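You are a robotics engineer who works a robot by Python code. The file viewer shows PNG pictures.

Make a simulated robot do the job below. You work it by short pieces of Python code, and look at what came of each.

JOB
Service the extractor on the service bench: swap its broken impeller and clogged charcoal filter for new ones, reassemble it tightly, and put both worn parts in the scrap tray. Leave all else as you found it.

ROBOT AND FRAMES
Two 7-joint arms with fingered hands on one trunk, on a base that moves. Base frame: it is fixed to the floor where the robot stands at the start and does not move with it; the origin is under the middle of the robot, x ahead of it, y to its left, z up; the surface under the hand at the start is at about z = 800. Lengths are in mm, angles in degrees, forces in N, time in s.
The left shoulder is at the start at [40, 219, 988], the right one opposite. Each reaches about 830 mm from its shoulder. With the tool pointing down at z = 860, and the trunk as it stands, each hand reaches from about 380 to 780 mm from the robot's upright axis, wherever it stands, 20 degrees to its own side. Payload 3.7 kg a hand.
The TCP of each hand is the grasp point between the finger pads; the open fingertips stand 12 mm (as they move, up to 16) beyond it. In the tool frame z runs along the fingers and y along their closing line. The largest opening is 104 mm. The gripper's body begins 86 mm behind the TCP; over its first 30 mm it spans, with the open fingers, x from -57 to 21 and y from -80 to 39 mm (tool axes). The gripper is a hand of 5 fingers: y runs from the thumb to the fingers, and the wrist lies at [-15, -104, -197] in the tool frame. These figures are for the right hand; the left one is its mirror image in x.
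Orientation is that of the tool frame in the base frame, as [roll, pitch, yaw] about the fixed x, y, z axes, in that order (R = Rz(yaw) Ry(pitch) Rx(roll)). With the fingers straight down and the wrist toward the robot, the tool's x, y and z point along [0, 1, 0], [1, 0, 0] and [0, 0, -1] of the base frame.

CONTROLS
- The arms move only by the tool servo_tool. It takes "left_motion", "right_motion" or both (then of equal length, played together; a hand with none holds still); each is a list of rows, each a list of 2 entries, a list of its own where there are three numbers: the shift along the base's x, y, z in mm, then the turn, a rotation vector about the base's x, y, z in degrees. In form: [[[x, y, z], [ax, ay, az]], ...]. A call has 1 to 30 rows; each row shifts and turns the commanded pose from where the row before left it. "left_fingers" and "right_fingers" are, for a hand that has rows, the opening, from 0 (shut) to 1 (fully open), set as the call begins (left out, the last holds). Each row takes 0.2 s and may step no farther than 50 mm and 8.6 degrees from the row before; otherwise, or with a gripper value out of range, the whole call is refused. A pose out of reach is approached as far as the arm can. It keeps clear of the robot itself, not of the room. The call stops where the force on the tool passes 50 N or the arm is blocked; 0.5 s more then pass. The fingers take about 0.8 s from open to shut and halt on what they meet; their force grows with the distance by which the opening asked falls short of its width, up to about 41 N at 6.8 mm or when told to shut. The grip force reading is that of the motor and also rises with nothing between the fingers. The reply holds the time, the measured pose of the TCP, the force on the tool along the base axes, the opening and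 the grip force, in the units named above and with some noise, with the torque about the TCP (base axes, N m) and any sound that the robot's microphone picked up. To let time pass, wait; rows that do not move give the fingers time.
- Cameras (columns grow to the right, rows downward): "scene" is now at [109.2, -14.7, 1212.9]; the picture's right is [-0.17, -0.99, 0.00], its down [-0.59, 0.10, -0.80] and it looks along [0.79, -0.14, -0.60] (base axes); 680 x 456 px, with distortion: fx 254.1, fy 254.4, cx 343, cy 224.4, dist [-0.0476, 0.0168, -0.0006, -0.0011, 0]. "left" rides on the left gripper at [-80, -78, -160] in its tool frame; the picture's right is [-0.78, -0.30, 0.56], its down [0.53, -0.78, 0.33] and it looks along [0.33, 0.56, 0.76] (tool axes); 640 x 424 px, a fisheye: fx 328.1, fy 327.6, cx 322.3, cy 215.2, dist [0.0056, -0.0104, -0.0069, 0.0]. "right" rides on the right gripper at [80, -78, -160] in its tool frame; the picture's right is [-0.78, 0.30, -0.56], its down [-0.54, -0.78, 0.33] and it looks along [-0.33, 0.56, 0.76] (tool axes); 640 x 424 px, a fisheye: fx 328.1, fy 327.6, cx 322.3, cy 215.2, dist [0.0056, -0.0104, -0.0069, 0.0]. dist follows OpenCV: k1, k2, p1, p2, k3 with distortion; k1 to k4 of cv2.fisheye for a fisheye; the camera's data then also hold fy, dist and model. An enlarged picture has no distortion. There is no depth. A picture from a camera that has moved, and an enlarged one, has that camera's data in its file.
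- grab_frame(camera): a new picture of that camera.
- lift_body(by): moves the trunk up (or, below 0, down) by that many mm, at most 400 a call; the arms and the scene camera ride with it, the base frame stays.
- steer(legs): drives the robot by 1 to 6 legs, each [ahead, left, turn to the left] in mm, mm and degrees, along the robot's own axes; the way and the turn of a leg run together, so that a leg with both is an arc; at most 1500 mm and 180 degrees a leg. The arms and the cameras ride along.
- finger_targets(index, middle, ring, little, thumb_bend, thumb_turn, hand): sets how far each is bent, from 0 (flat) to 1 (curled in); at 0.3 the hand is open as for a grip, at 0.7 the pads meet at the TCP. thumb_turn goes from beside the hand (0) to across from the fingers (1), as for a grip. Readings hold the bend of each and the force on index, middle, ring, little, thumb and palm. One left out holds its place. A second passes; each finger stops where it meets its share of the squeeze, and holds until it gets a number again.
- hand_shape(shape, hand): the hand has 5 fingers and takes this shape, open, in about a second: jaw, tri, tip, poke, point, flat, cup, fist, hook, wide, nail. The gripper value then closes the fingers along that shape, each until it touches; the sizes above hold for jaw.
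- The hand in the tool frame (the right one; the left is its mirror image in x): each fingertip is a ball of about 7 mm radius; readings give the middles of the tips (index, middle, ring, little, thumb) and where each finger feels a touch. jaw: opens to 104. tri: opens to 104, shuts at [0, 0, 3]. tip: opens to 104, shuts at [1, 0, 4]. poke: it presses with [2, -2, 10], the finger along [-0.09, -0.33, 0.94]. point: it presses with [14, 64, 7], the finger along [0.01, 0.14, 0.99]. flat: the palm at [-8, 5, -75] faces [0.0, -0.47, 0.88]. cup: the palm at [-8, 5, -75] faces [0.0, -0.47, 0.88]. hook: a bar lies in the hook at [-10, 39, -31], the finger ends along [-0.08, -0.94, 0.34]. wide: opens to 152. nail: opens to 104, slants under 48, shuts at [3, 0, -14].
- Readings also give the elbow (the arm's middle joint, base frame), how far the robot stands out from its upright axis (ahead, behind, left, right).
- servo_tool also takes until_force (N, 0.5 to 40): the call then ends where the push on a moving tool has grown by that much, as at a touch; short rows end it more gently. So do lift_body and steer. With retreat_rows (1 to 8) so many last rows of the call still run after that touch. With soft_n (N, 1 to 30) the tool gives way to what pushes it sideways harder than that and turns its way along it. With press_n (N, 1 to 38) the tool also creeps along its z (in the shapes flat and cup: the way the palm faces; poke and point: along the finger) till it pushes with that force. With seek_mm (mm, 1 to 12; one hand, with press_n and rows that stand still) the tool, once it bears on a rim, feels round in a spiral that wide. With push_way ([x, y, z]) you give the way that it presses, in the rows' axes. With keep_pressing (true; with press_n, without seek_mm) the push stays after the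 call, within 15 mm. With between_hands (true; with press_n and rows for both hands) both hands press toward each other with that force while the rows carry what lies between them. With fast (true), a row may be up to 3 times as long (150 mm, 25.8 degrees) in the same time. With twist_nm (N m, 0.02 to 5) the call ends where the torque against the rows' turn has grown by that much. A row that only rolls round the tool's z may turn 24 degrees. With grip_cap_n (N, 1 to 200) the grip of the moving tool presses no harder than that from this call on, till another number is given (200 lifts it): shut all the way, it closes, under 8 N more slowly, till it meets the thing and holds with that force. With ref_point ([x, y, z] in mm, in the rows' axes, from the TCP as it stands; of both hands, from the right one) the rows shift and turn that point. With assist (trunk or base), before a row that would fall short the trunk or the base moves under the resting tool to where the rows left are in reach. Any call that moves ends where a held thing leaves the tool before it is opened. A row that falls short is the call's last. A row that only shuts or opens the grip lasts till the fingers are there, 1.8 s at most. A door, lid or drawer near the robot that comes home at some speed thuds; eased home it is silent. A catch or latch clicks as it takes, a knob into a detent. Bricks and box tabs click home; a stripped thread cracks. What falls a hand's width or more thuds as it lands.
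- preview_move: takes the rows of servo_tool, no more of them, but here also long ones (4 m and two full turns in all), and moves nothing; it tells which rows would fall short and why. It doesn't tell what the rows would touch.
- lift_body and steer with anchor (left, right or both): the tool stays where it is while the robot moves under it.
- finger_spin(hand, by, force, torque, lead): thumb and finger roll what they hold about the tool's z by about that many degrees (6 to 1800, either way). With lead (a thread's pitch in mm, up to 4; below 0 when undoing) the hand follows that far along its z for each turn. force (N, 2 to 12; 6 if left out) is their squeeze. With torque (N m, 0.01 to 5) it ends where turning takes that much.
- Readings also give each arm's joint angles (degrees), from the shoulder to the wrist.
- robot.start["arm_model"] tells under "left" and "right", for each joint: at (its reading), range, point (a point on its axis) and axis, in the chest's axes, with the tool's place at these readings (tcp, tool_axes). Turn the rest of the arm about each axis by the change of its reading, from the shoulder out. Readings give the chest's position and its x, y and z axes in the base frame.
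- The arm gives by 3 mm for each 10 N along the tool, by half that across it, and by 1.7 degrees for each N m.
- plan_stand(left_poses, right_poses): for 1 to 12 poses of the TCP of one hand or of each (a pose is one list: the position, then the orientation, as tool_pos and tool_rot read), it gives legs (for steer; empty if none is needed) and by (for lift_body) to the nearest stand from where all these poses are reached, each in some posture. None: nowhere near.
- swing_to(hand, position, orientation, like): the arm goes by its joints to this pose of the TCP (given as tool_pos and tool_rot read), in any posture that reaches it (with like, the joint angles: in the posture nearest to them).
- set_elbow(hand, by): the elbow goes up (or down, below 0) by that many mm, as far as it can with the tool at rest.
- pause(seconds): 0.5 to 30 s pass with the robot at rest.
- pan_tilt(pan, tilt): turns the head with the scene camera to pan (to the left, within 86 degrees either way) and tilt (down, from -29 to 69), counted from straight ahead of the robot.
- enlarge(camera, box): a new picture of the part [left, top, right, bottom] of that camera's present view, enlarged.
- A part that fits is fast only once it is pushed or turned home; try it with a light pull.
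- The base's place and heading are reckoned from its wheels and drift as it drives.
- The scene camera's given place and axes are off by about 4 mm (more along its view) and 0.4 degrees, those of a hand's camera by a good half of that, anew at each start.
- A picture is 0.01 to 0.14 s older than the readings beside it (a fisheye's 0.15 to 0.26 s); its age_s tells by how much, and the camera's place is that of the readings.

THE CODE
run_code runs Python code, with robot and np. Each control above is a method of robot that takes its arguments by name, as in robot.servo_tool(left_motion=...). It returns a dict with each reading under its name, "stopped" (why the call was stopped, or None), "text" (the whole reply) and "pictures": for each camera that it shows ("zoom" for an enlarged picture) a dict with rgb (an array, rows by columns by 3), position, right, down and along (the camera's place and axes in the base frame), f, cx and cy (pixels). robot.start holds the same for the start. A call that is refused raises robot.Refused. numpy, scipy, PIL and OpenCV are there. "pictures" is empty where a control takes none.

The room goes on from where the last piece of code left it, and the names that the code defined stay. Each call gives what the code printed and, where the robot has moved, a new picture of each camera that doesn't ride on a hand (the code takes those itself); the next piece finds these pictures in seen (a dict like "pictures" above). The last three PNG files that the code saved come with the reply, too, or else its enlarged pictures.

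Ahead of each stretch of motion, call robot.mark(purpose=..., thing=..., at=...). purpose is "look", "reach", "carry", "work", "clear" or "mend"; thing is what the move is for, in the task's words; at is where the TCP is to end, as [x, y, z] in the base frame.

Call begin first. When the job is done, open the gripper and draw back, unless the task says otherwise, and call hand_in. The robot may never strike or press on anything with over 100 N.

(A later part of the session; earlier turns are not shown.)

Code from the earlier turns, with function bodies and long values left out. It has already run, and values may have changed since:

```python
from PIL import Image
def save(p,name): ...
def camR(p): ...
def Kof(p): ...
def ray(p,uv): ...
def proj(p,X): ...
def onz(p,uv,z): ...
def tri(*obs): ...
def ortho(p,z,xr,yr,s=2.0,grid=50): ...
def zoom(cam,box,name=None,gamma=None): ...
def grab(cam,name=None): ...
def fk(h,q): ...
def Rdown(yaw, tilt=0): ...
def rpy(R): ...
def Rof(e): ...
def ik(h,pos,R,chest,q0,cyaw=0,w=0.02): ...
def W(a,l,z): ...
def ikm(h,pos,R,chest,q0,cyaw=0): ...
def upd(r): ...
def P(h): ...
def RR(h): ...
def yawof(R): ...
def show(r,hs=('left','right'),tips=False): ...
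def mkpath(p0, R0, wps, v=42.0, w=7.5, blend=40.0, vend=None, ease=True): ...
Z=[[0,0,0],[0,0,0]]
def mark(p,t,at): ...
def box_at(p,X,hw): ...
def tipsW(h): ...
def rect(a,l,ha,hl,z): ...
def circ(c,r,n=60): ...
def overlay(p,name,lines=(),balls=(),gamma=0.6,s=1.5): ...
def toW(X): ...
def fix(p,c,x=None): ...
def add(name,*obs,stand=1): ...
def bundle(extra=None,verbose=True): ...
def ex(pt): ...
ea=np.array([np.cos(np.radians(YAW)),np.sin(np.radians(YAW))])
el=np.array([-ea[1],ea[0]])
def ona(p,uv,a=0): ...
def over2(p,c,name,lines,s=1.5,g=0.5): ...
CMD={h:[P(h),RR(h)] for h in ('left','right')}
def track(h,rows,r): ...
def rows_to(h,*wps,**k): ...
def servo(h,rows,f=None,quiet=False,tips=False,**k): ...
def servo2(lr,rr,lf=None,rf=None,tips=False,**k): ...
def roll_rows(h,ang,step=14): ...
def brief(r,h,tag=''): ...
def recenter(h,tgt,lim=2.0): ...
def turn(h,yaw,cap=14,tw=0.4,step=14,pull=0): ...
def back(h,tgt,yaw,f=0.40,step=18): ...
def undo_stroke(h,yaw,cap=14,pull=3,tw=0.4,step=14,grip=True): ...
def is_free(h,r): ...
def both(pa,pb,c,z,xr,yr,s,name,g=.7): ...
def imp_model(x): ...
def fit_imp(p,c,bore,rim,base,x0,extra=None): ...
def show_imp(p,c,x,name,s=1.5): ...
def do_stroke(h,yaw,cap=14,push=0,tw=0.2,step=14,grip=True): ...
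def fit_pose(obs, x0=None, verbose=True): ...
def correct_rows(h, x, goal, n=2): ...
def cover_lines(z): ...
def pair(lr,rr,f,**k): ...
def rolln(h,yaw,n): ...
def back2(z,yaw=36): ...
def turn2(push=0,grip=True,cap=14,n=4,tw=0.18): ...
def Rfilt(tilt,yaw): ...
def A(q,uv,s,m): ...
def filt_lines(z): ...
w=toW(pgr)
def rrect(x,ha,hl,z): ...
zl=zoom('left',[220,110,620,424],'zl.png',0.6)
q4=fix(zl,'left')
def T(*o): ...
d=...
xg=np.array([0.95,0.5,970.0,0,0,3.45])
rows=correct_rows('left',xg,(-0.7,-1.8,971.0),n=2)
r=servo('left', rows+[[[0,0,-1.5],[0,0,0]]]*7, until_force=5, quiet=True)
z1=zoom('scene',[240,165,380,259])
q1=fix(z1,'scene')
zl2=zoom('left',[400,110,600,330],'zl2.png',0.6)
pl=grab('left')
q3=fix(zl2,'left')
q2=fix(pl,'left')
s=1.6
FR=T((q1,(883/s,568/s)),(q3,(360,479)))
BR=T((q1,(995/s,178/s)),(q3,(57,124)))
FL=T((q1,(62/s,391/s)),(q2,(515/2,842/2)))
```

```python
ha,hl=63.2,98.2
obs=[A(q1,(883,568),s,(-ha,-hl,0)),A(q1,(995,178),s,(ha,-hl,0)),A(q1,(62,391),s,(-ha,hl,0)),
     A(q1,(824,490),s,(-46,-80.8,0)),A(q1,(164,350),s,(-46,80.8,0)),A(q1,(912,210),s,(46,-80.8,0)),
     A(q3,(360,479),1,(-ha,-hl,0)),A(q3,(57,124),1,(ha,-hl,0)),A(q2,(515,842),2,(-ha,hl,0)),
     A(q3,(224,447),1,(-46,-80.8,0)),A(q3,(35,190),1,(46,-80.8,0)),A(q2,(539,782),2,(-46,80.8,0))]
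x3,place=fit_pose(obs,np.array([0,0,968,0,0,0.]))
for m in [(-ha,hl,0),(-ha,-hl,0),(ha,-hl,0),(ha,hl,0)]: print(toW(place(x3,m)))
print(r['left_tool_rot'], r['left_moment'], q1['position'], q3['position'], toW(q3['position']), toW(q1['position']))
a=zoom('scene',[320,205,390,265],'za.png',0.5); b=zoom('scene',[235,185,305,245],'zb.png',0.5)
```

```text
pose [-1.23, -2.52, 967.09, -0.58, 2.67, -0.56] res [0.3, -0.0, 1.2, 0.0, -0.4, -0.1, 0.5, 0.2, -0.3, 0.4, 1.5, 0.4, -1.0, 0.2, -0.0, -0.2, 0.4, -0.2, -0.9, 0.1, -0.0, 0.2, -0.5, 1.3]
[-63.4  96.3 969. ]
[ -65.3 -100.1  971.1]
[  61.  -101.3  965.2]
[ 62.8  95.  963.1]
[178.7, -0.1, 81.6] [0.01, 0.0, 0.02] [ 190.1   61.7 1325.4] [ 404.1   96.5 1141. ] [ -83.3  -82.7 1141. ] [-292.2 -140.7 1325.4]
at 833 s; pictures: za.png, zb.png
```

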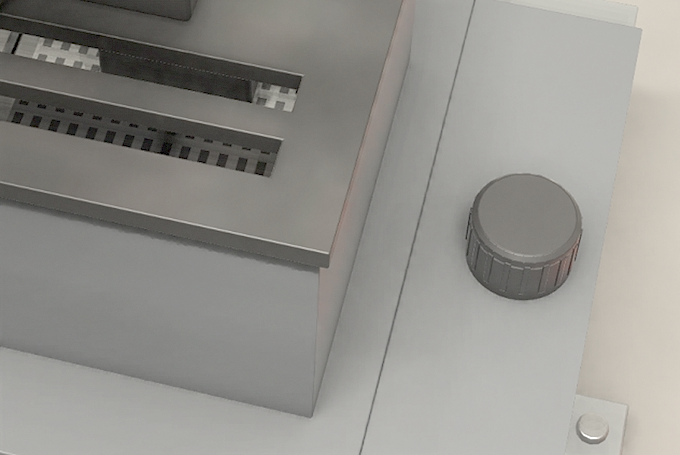

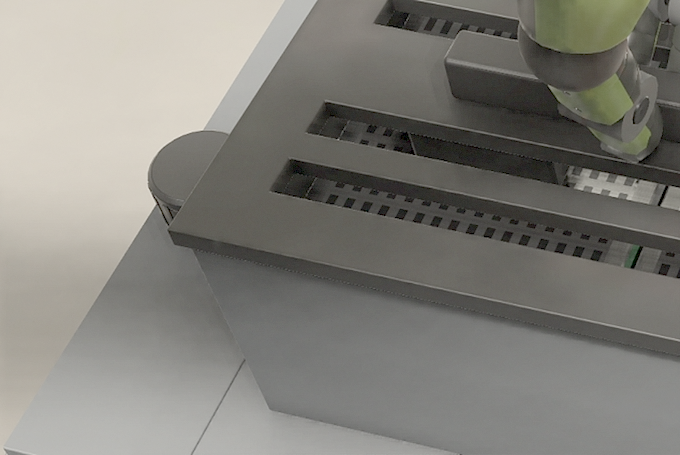

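```python
mark('work','extractor grille',W(1.5,-2.5,979))
d=(ea*0.9+el*0.25); w=(-0.5*np.array(el))+np.array([0,0,0.15])
rows=[[[float(d[0]),float(d[1]),-0.6],w.tolist()] for _ in range(3)]+[[[0,0,-1.2],[0,0,0]]]*5
r=servo('left', rows, until_force=8, quiet=True)
brief(r,'left','down'); print(r['left_moment'])
z1=zoom('scene',[240,165,380,259]); q1=fix(z1,'scene')
overlay(q1,'ov1.png',[rect(-0.7,-1.8,63.2,98.2,965.3)],gamma=0.5,s=1.6)
zl2=zoom('left',[400,110,600,330],'zl2.png',0.6); pl=grab('left')
Image.fromarray((255*(pl['rgb']/255.)**0.6).astype(np.uint8)).resize((1280,848),Image.LANCZOS).save('l.png')
```

```text
Traceback (most recent call last):
  File "code115", line 2, in <module>
    d=(ea*0.9+el*0.25); w=(-0.5*np.array(el))+np.array([0,0,0.15])
                          ~~~~~~~~~~~~~~~~~~~^~~~~~~~~~~~~~~~~~~~~
ValueError: operands could not be broadcast together with shapes (2,) (3,)
at 833 s; pictures: none, as the robot has not moved
```

```python
d=(ea*0.9+el*0.25); w=np.array([-0.5*el[0],-0.5*el[1],0.15])
rows=[[[float(d[0]),float(d[1]),-0.6],w.tolist()] for _ in range(3)]+[[[0,0,-1.2],[0,0,0]]]*5
r=servo('left', rows, until_force=8, quiet=True)
brief(r,'left','down'); print(r['left_moment'])
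z1=zoom('scene',[240,165,380,259]); q1=fix(z1,'scene')
overlay(q1,'ov1.png',[rect(-0.7,-1.8,63.2,98.2,965.3)],gamma=0.5,s=1.6)
zl2=zoom('left',[400,110,600,330],'zl2.png',0.6); pl=grab('left')
Image.fromarray((255*(pl['rgb']/255.)**0.6).astype(np.uint8)).resize((1280,848),Image.LANCZOS).save('l.png')
```

```text
down t 835.5 [  1.1  -2.1 979.8] yaw -1.7 F [ 0.7 -0.6 -0.7] Mz 0.03 op 7.6 ff [8.7, 7.8, 0.1, 0.0, 16.5, 0.0] tips [-8.5  9.7  4.2] [  1.3 -11.6   1.6] touch [[-7.6, 4.8, 3.4], [10.9, 5.2, 3.2], [0.9, -6.8, 3.0]] stopped in row 8 (left hand): the force on the tool changed by as much as was asked; the commanded pose now lies on the row's line, as far along as the tool got 
[-0.03, 0.01, 0.03]
at 835 s; pictures: scene, ov1.png, zl2.png, l.png
```

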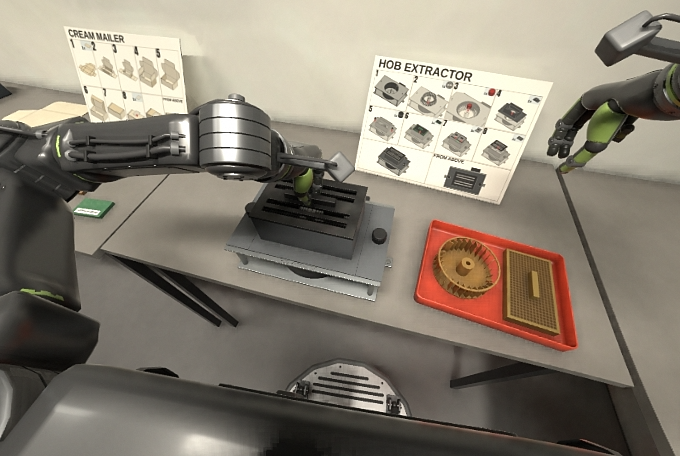

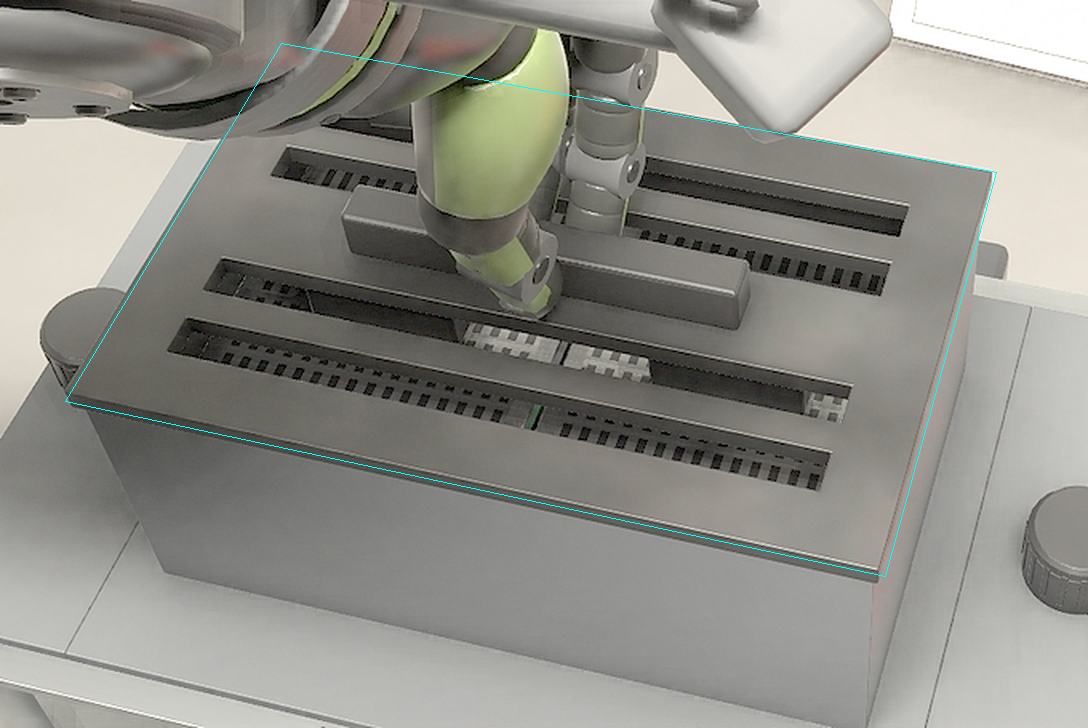

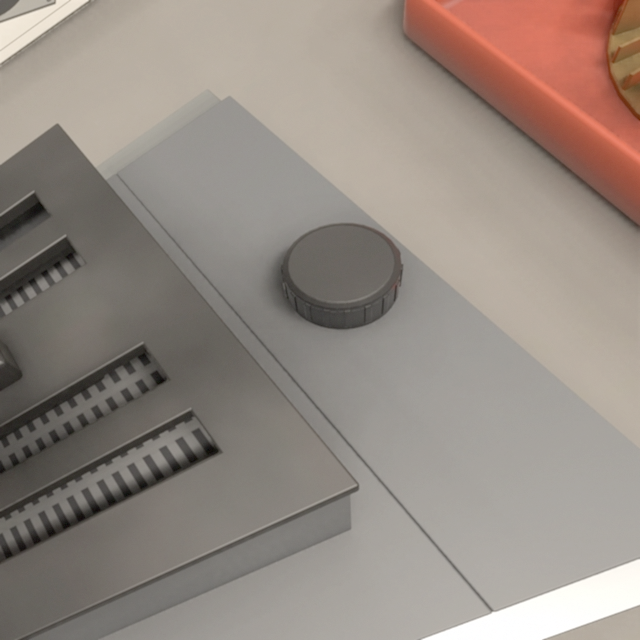

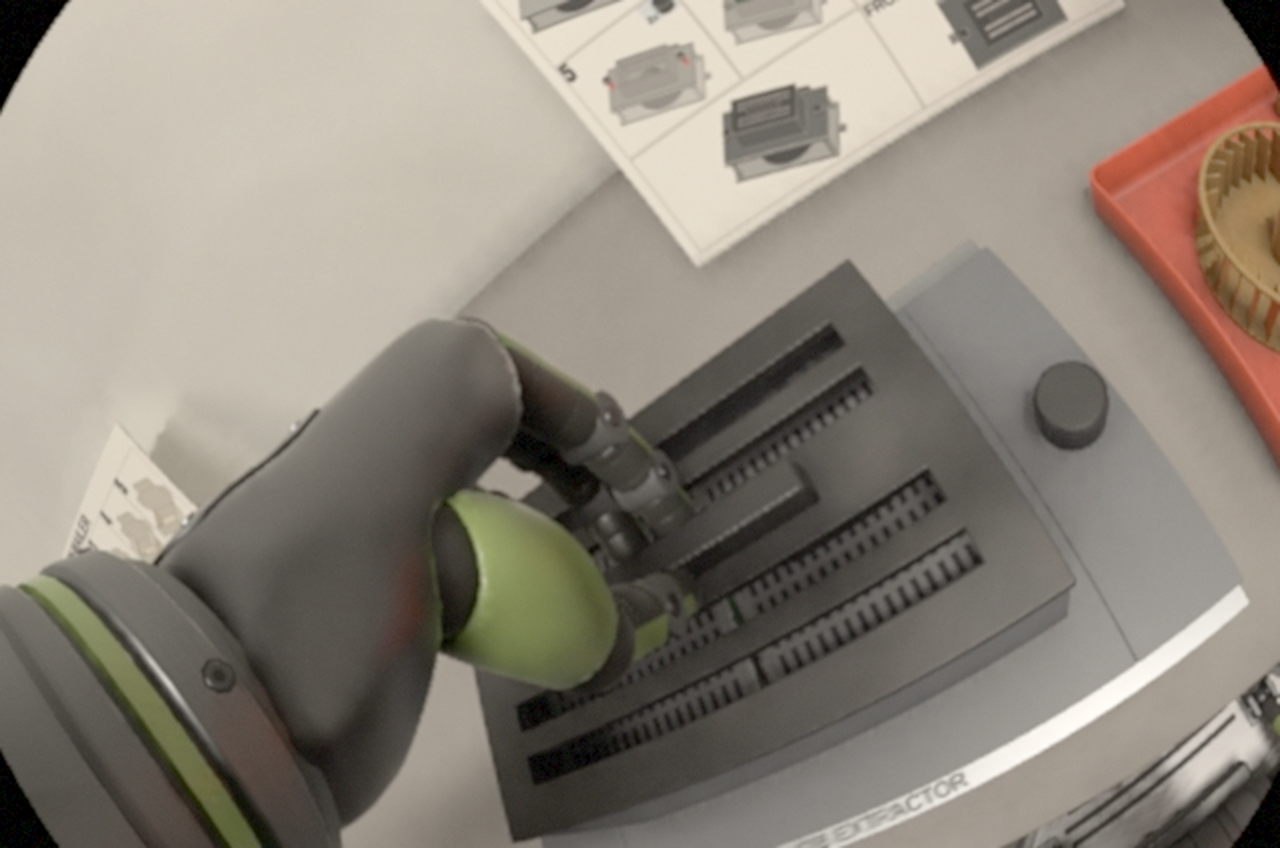

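```python
q3=fix(zl2,'left'); q2=fix(pl,'left')
obs=[A(q1,(878,571),s,(-ha,-hl,0)),A(q1,(991,172),s,(ha,-hl,0)),A(q1,(68,394),s,(-ha,hl,0)),
     A(q1,(820,491),s,(-46,-80.8,0)),A(q1,(168,351),s,(-46,80.8,0)),A(q1,(909,204),s,(46,-80.8,0)),
     A(q3,(357,485),1,(-ha,-hl,0)),A(q3,(57,124),1,(ha,-hl,0)),A(q2,(512,841),2,(-ha,hl,0)),
     A(q3,(221,452),1,(-46,-80.8,0)),A(q3,(34,191),1,(46,-80.8,0)),A(q2,(536,782),2,(-46,80.8,0))]
x4,place=fit_pose(obs,np.array([0,0,968,0,0,0.]))
for m in [(-ha,hl,0),(-ha,-hl,0),(ha,-hl,0),(ha,hl,0)]: print(toW(place(x4,m)))
a=zoom('scene',[320,205,390,265],'za.png',0.5); b=zoom('scene',[235,185,305,245],'zb.png',0.5)
```

```text
pose [0.49, -0.72, 965.13, -0.39, 0.52, -0.58] res [-0.0, 0.0, 0.9, -0.1, -1.3, -0.1, 0.1, 0.4, -1.1, 0.6, 1.0, 0.6, -0.7, -0.3, 0.2, -0.4, 0.7, -0.6, -0.5, -0.5, 0.3, -0.1, -0.2, 0.7]
[-61.7  98.1 965. ]
[-63.7 -98.3 966.4]
[ 62.7 -99.6 965.2]
[ 64.7  96.8 963.9]
at 835 s; pictures: za.png, zb.png
```

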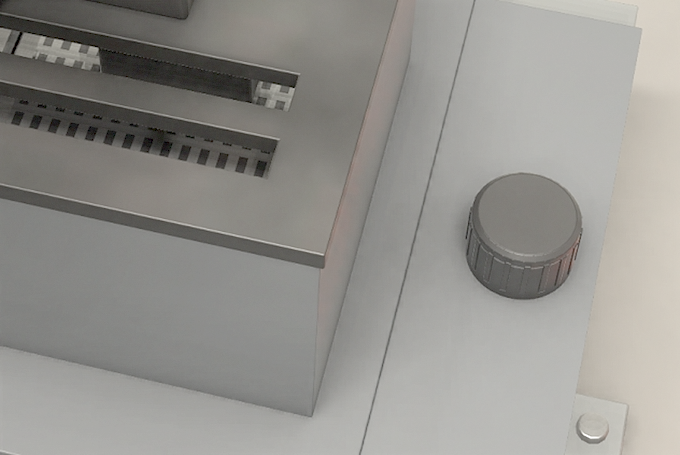

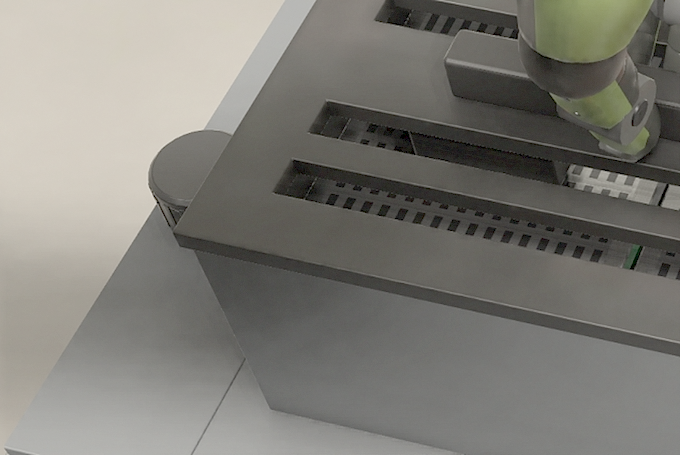

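```python
mark('work','extractor grille',P('left')+np.array([0,0,-1.0]))
r=servo('left',[[[0,0,-1.2],[0,0,0]]]*2+[Z],quiet=True); brief(r,'left','press')
goal=np.array([520,300,1075.])
mark('clear','extractor grille',goal)
r=servo('left',[[[0,0,2.0],[0,0,0]],Z],f=0.25,quiet=True); brief(r,'left','open')
p0=CMD['left'][0].copy(); R0=CMD['left'][1]
rows=rows_to('left',(p0+np.array([0,0,55.]),R0,20),(goal,R0))
print(len(rows),np.round(rows[0][0],1))
r=servo('left',rows,f=0.3,quiet=True); brief(r,'left','clear')
z1=zoom('scene',[215,140,400,310],'z1.png',0.6)
```

```text
press t 836.1 [  1.1  -2.  979.4] yaw -1.6 F [-0.6  0.1  3.5] Mz 0.01 op 7.6 ff [8.8, 8.0, 0.1, 0.2, 17.1, 0.0] tips [-8.5  9.7  4.2] [  1.3 -11.6   1.6] touch [[-8.3, 5.3, 3.8], [10.7, 5.0, 2.9], [1.1, -7.2, 3.1]]  
open t 837.0 [  0.2  -1.8 977.5] yaw -1.6 F [-0.3  0.2 -0.7] Mz 0.02 op 23.5 ff [0.0, 0.0, 0.0, 0.1, 0.0, 0.0] tips [-7.5 20.4  3.7] [ -0.7 -20.6   3.3] touch []  
7 [ 0.   0.  16.1]
clear t 839.6 [   8.2  132.1 1074.4] yaw -1.6 F [-0.8  0.3  0.9] Mz 0.0 op 30.8 ff [0.0, 0.1, 0.1, 0.0, 0.1, 0.1] tips [-8.6 21.9  3.9] [  0.7 -23.9   2.7] touch []
at 840 s; pictures: scene, z1.png
```

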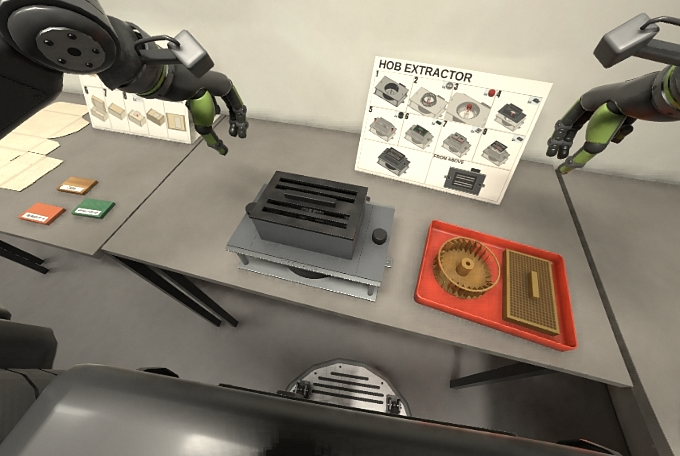

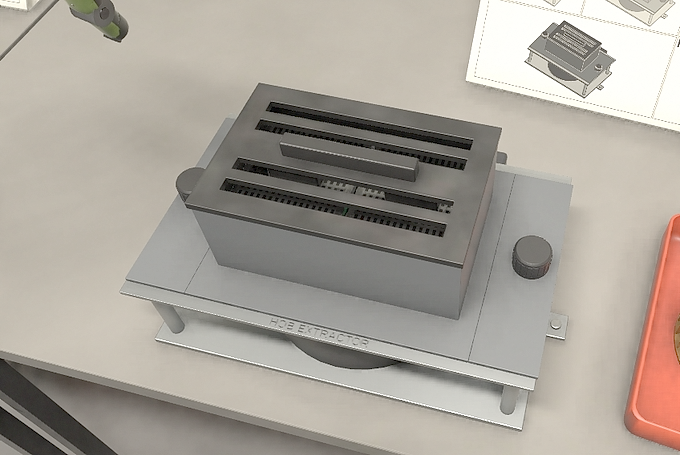

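```python
z1=zoom('scene',[240,165,380,259]); q1=fix(z1,'scene')
overlay(q1,'ov1.png',[rect(0.4,-0.7,63.2,98.2,965.3)],gamma=0.5,s=1.6)
zoom('scene',[400,205,600,360],'tray.png',0.7)
pl=grab('left')
Image.fromarray((255*(pl['rgb']/255.)**0.6).astype(np.uint8)).resize((1280,848),Image.LANCZOS).save('l.png')
```

```text
at 840 s; pictures: ov1.png, tray.png, l.png
```

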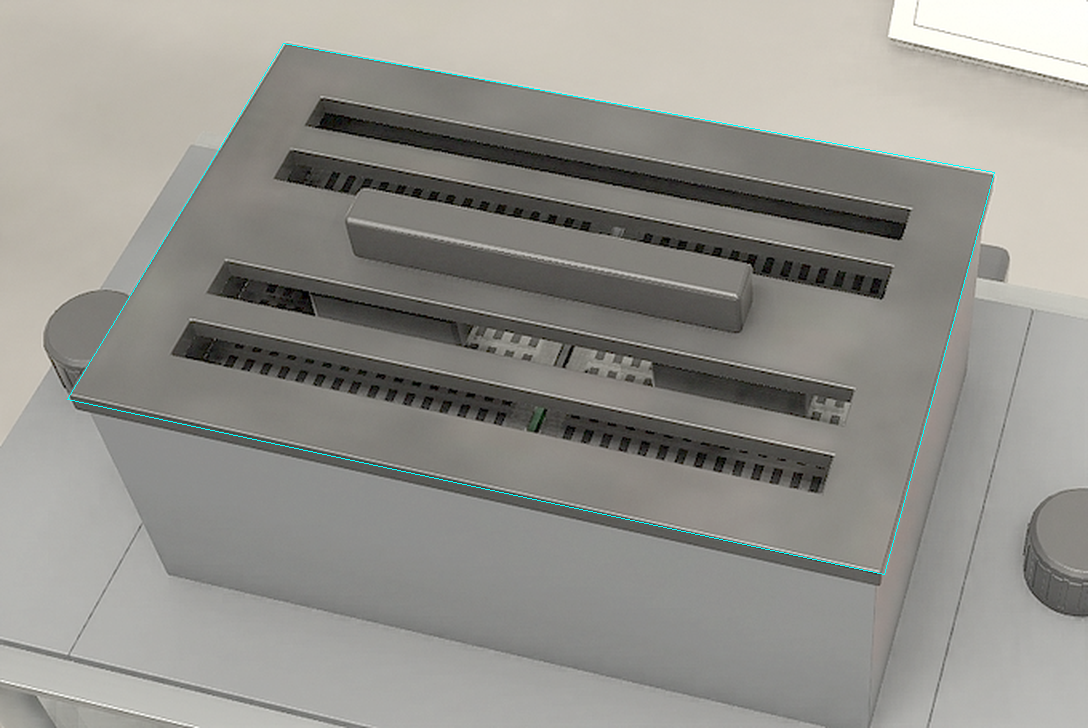

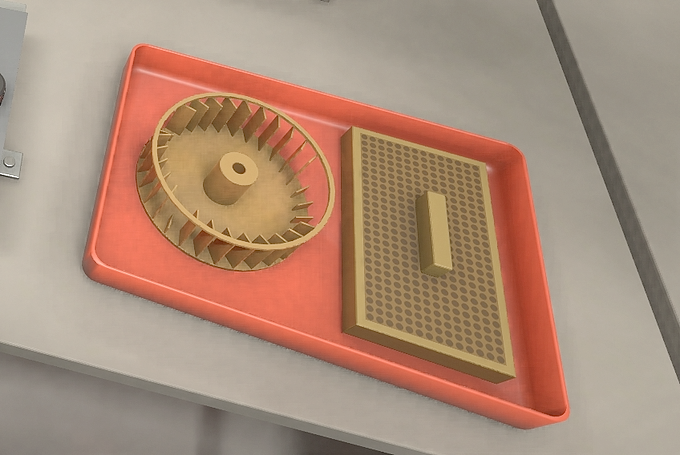

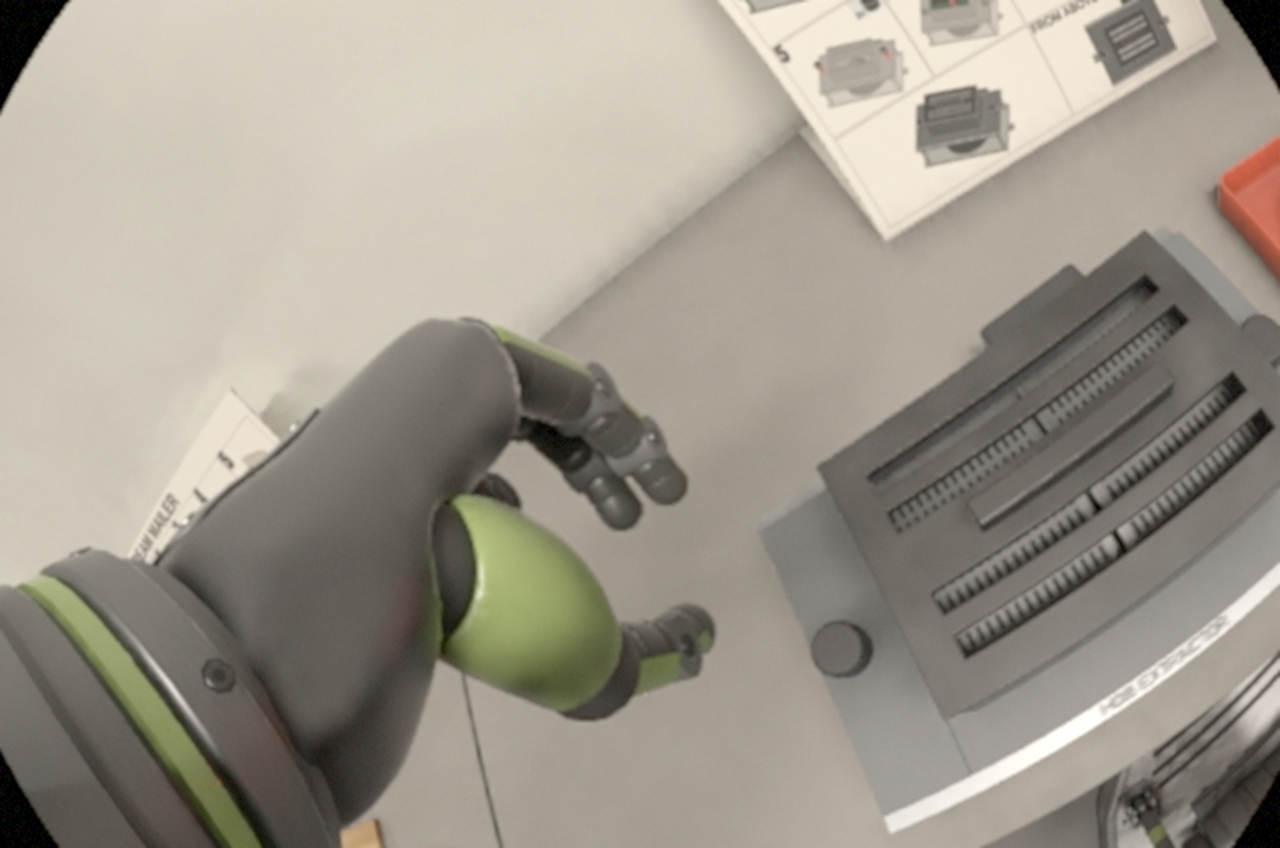

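```python
mark('clear','extractor',P('left')+np.array([-40,24,0.]))
lr=[[[-10,6,0],[0,0,0]]]*4; rr=[[[-10,0,0],[0,0,0]]]*4
r=upd(robot.servo_tool(left_motion=lr,right_motion=rr,left_fingers=1.0,right_fingers=1.0))
print(r['stopped'],r['left_tool_pos'],r['right_tool_pos'],r['left_opening'],r['right_opening'],r['left_contact_force'],r['right_contact_force'])
```

```text
None [479.0, 322.5, 1073.8] [502.2, -231.3, 1079.6] 101.1 96.8 [-1.0, 0.5, -0.6] [-0.2, 0.0, 0.7]
at 841 s; pictures: scene
```

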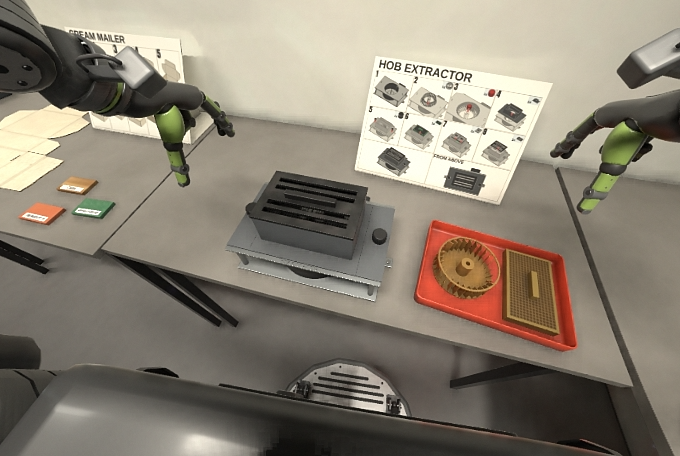

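Request:
hand_in()

```text
Handed in.
```

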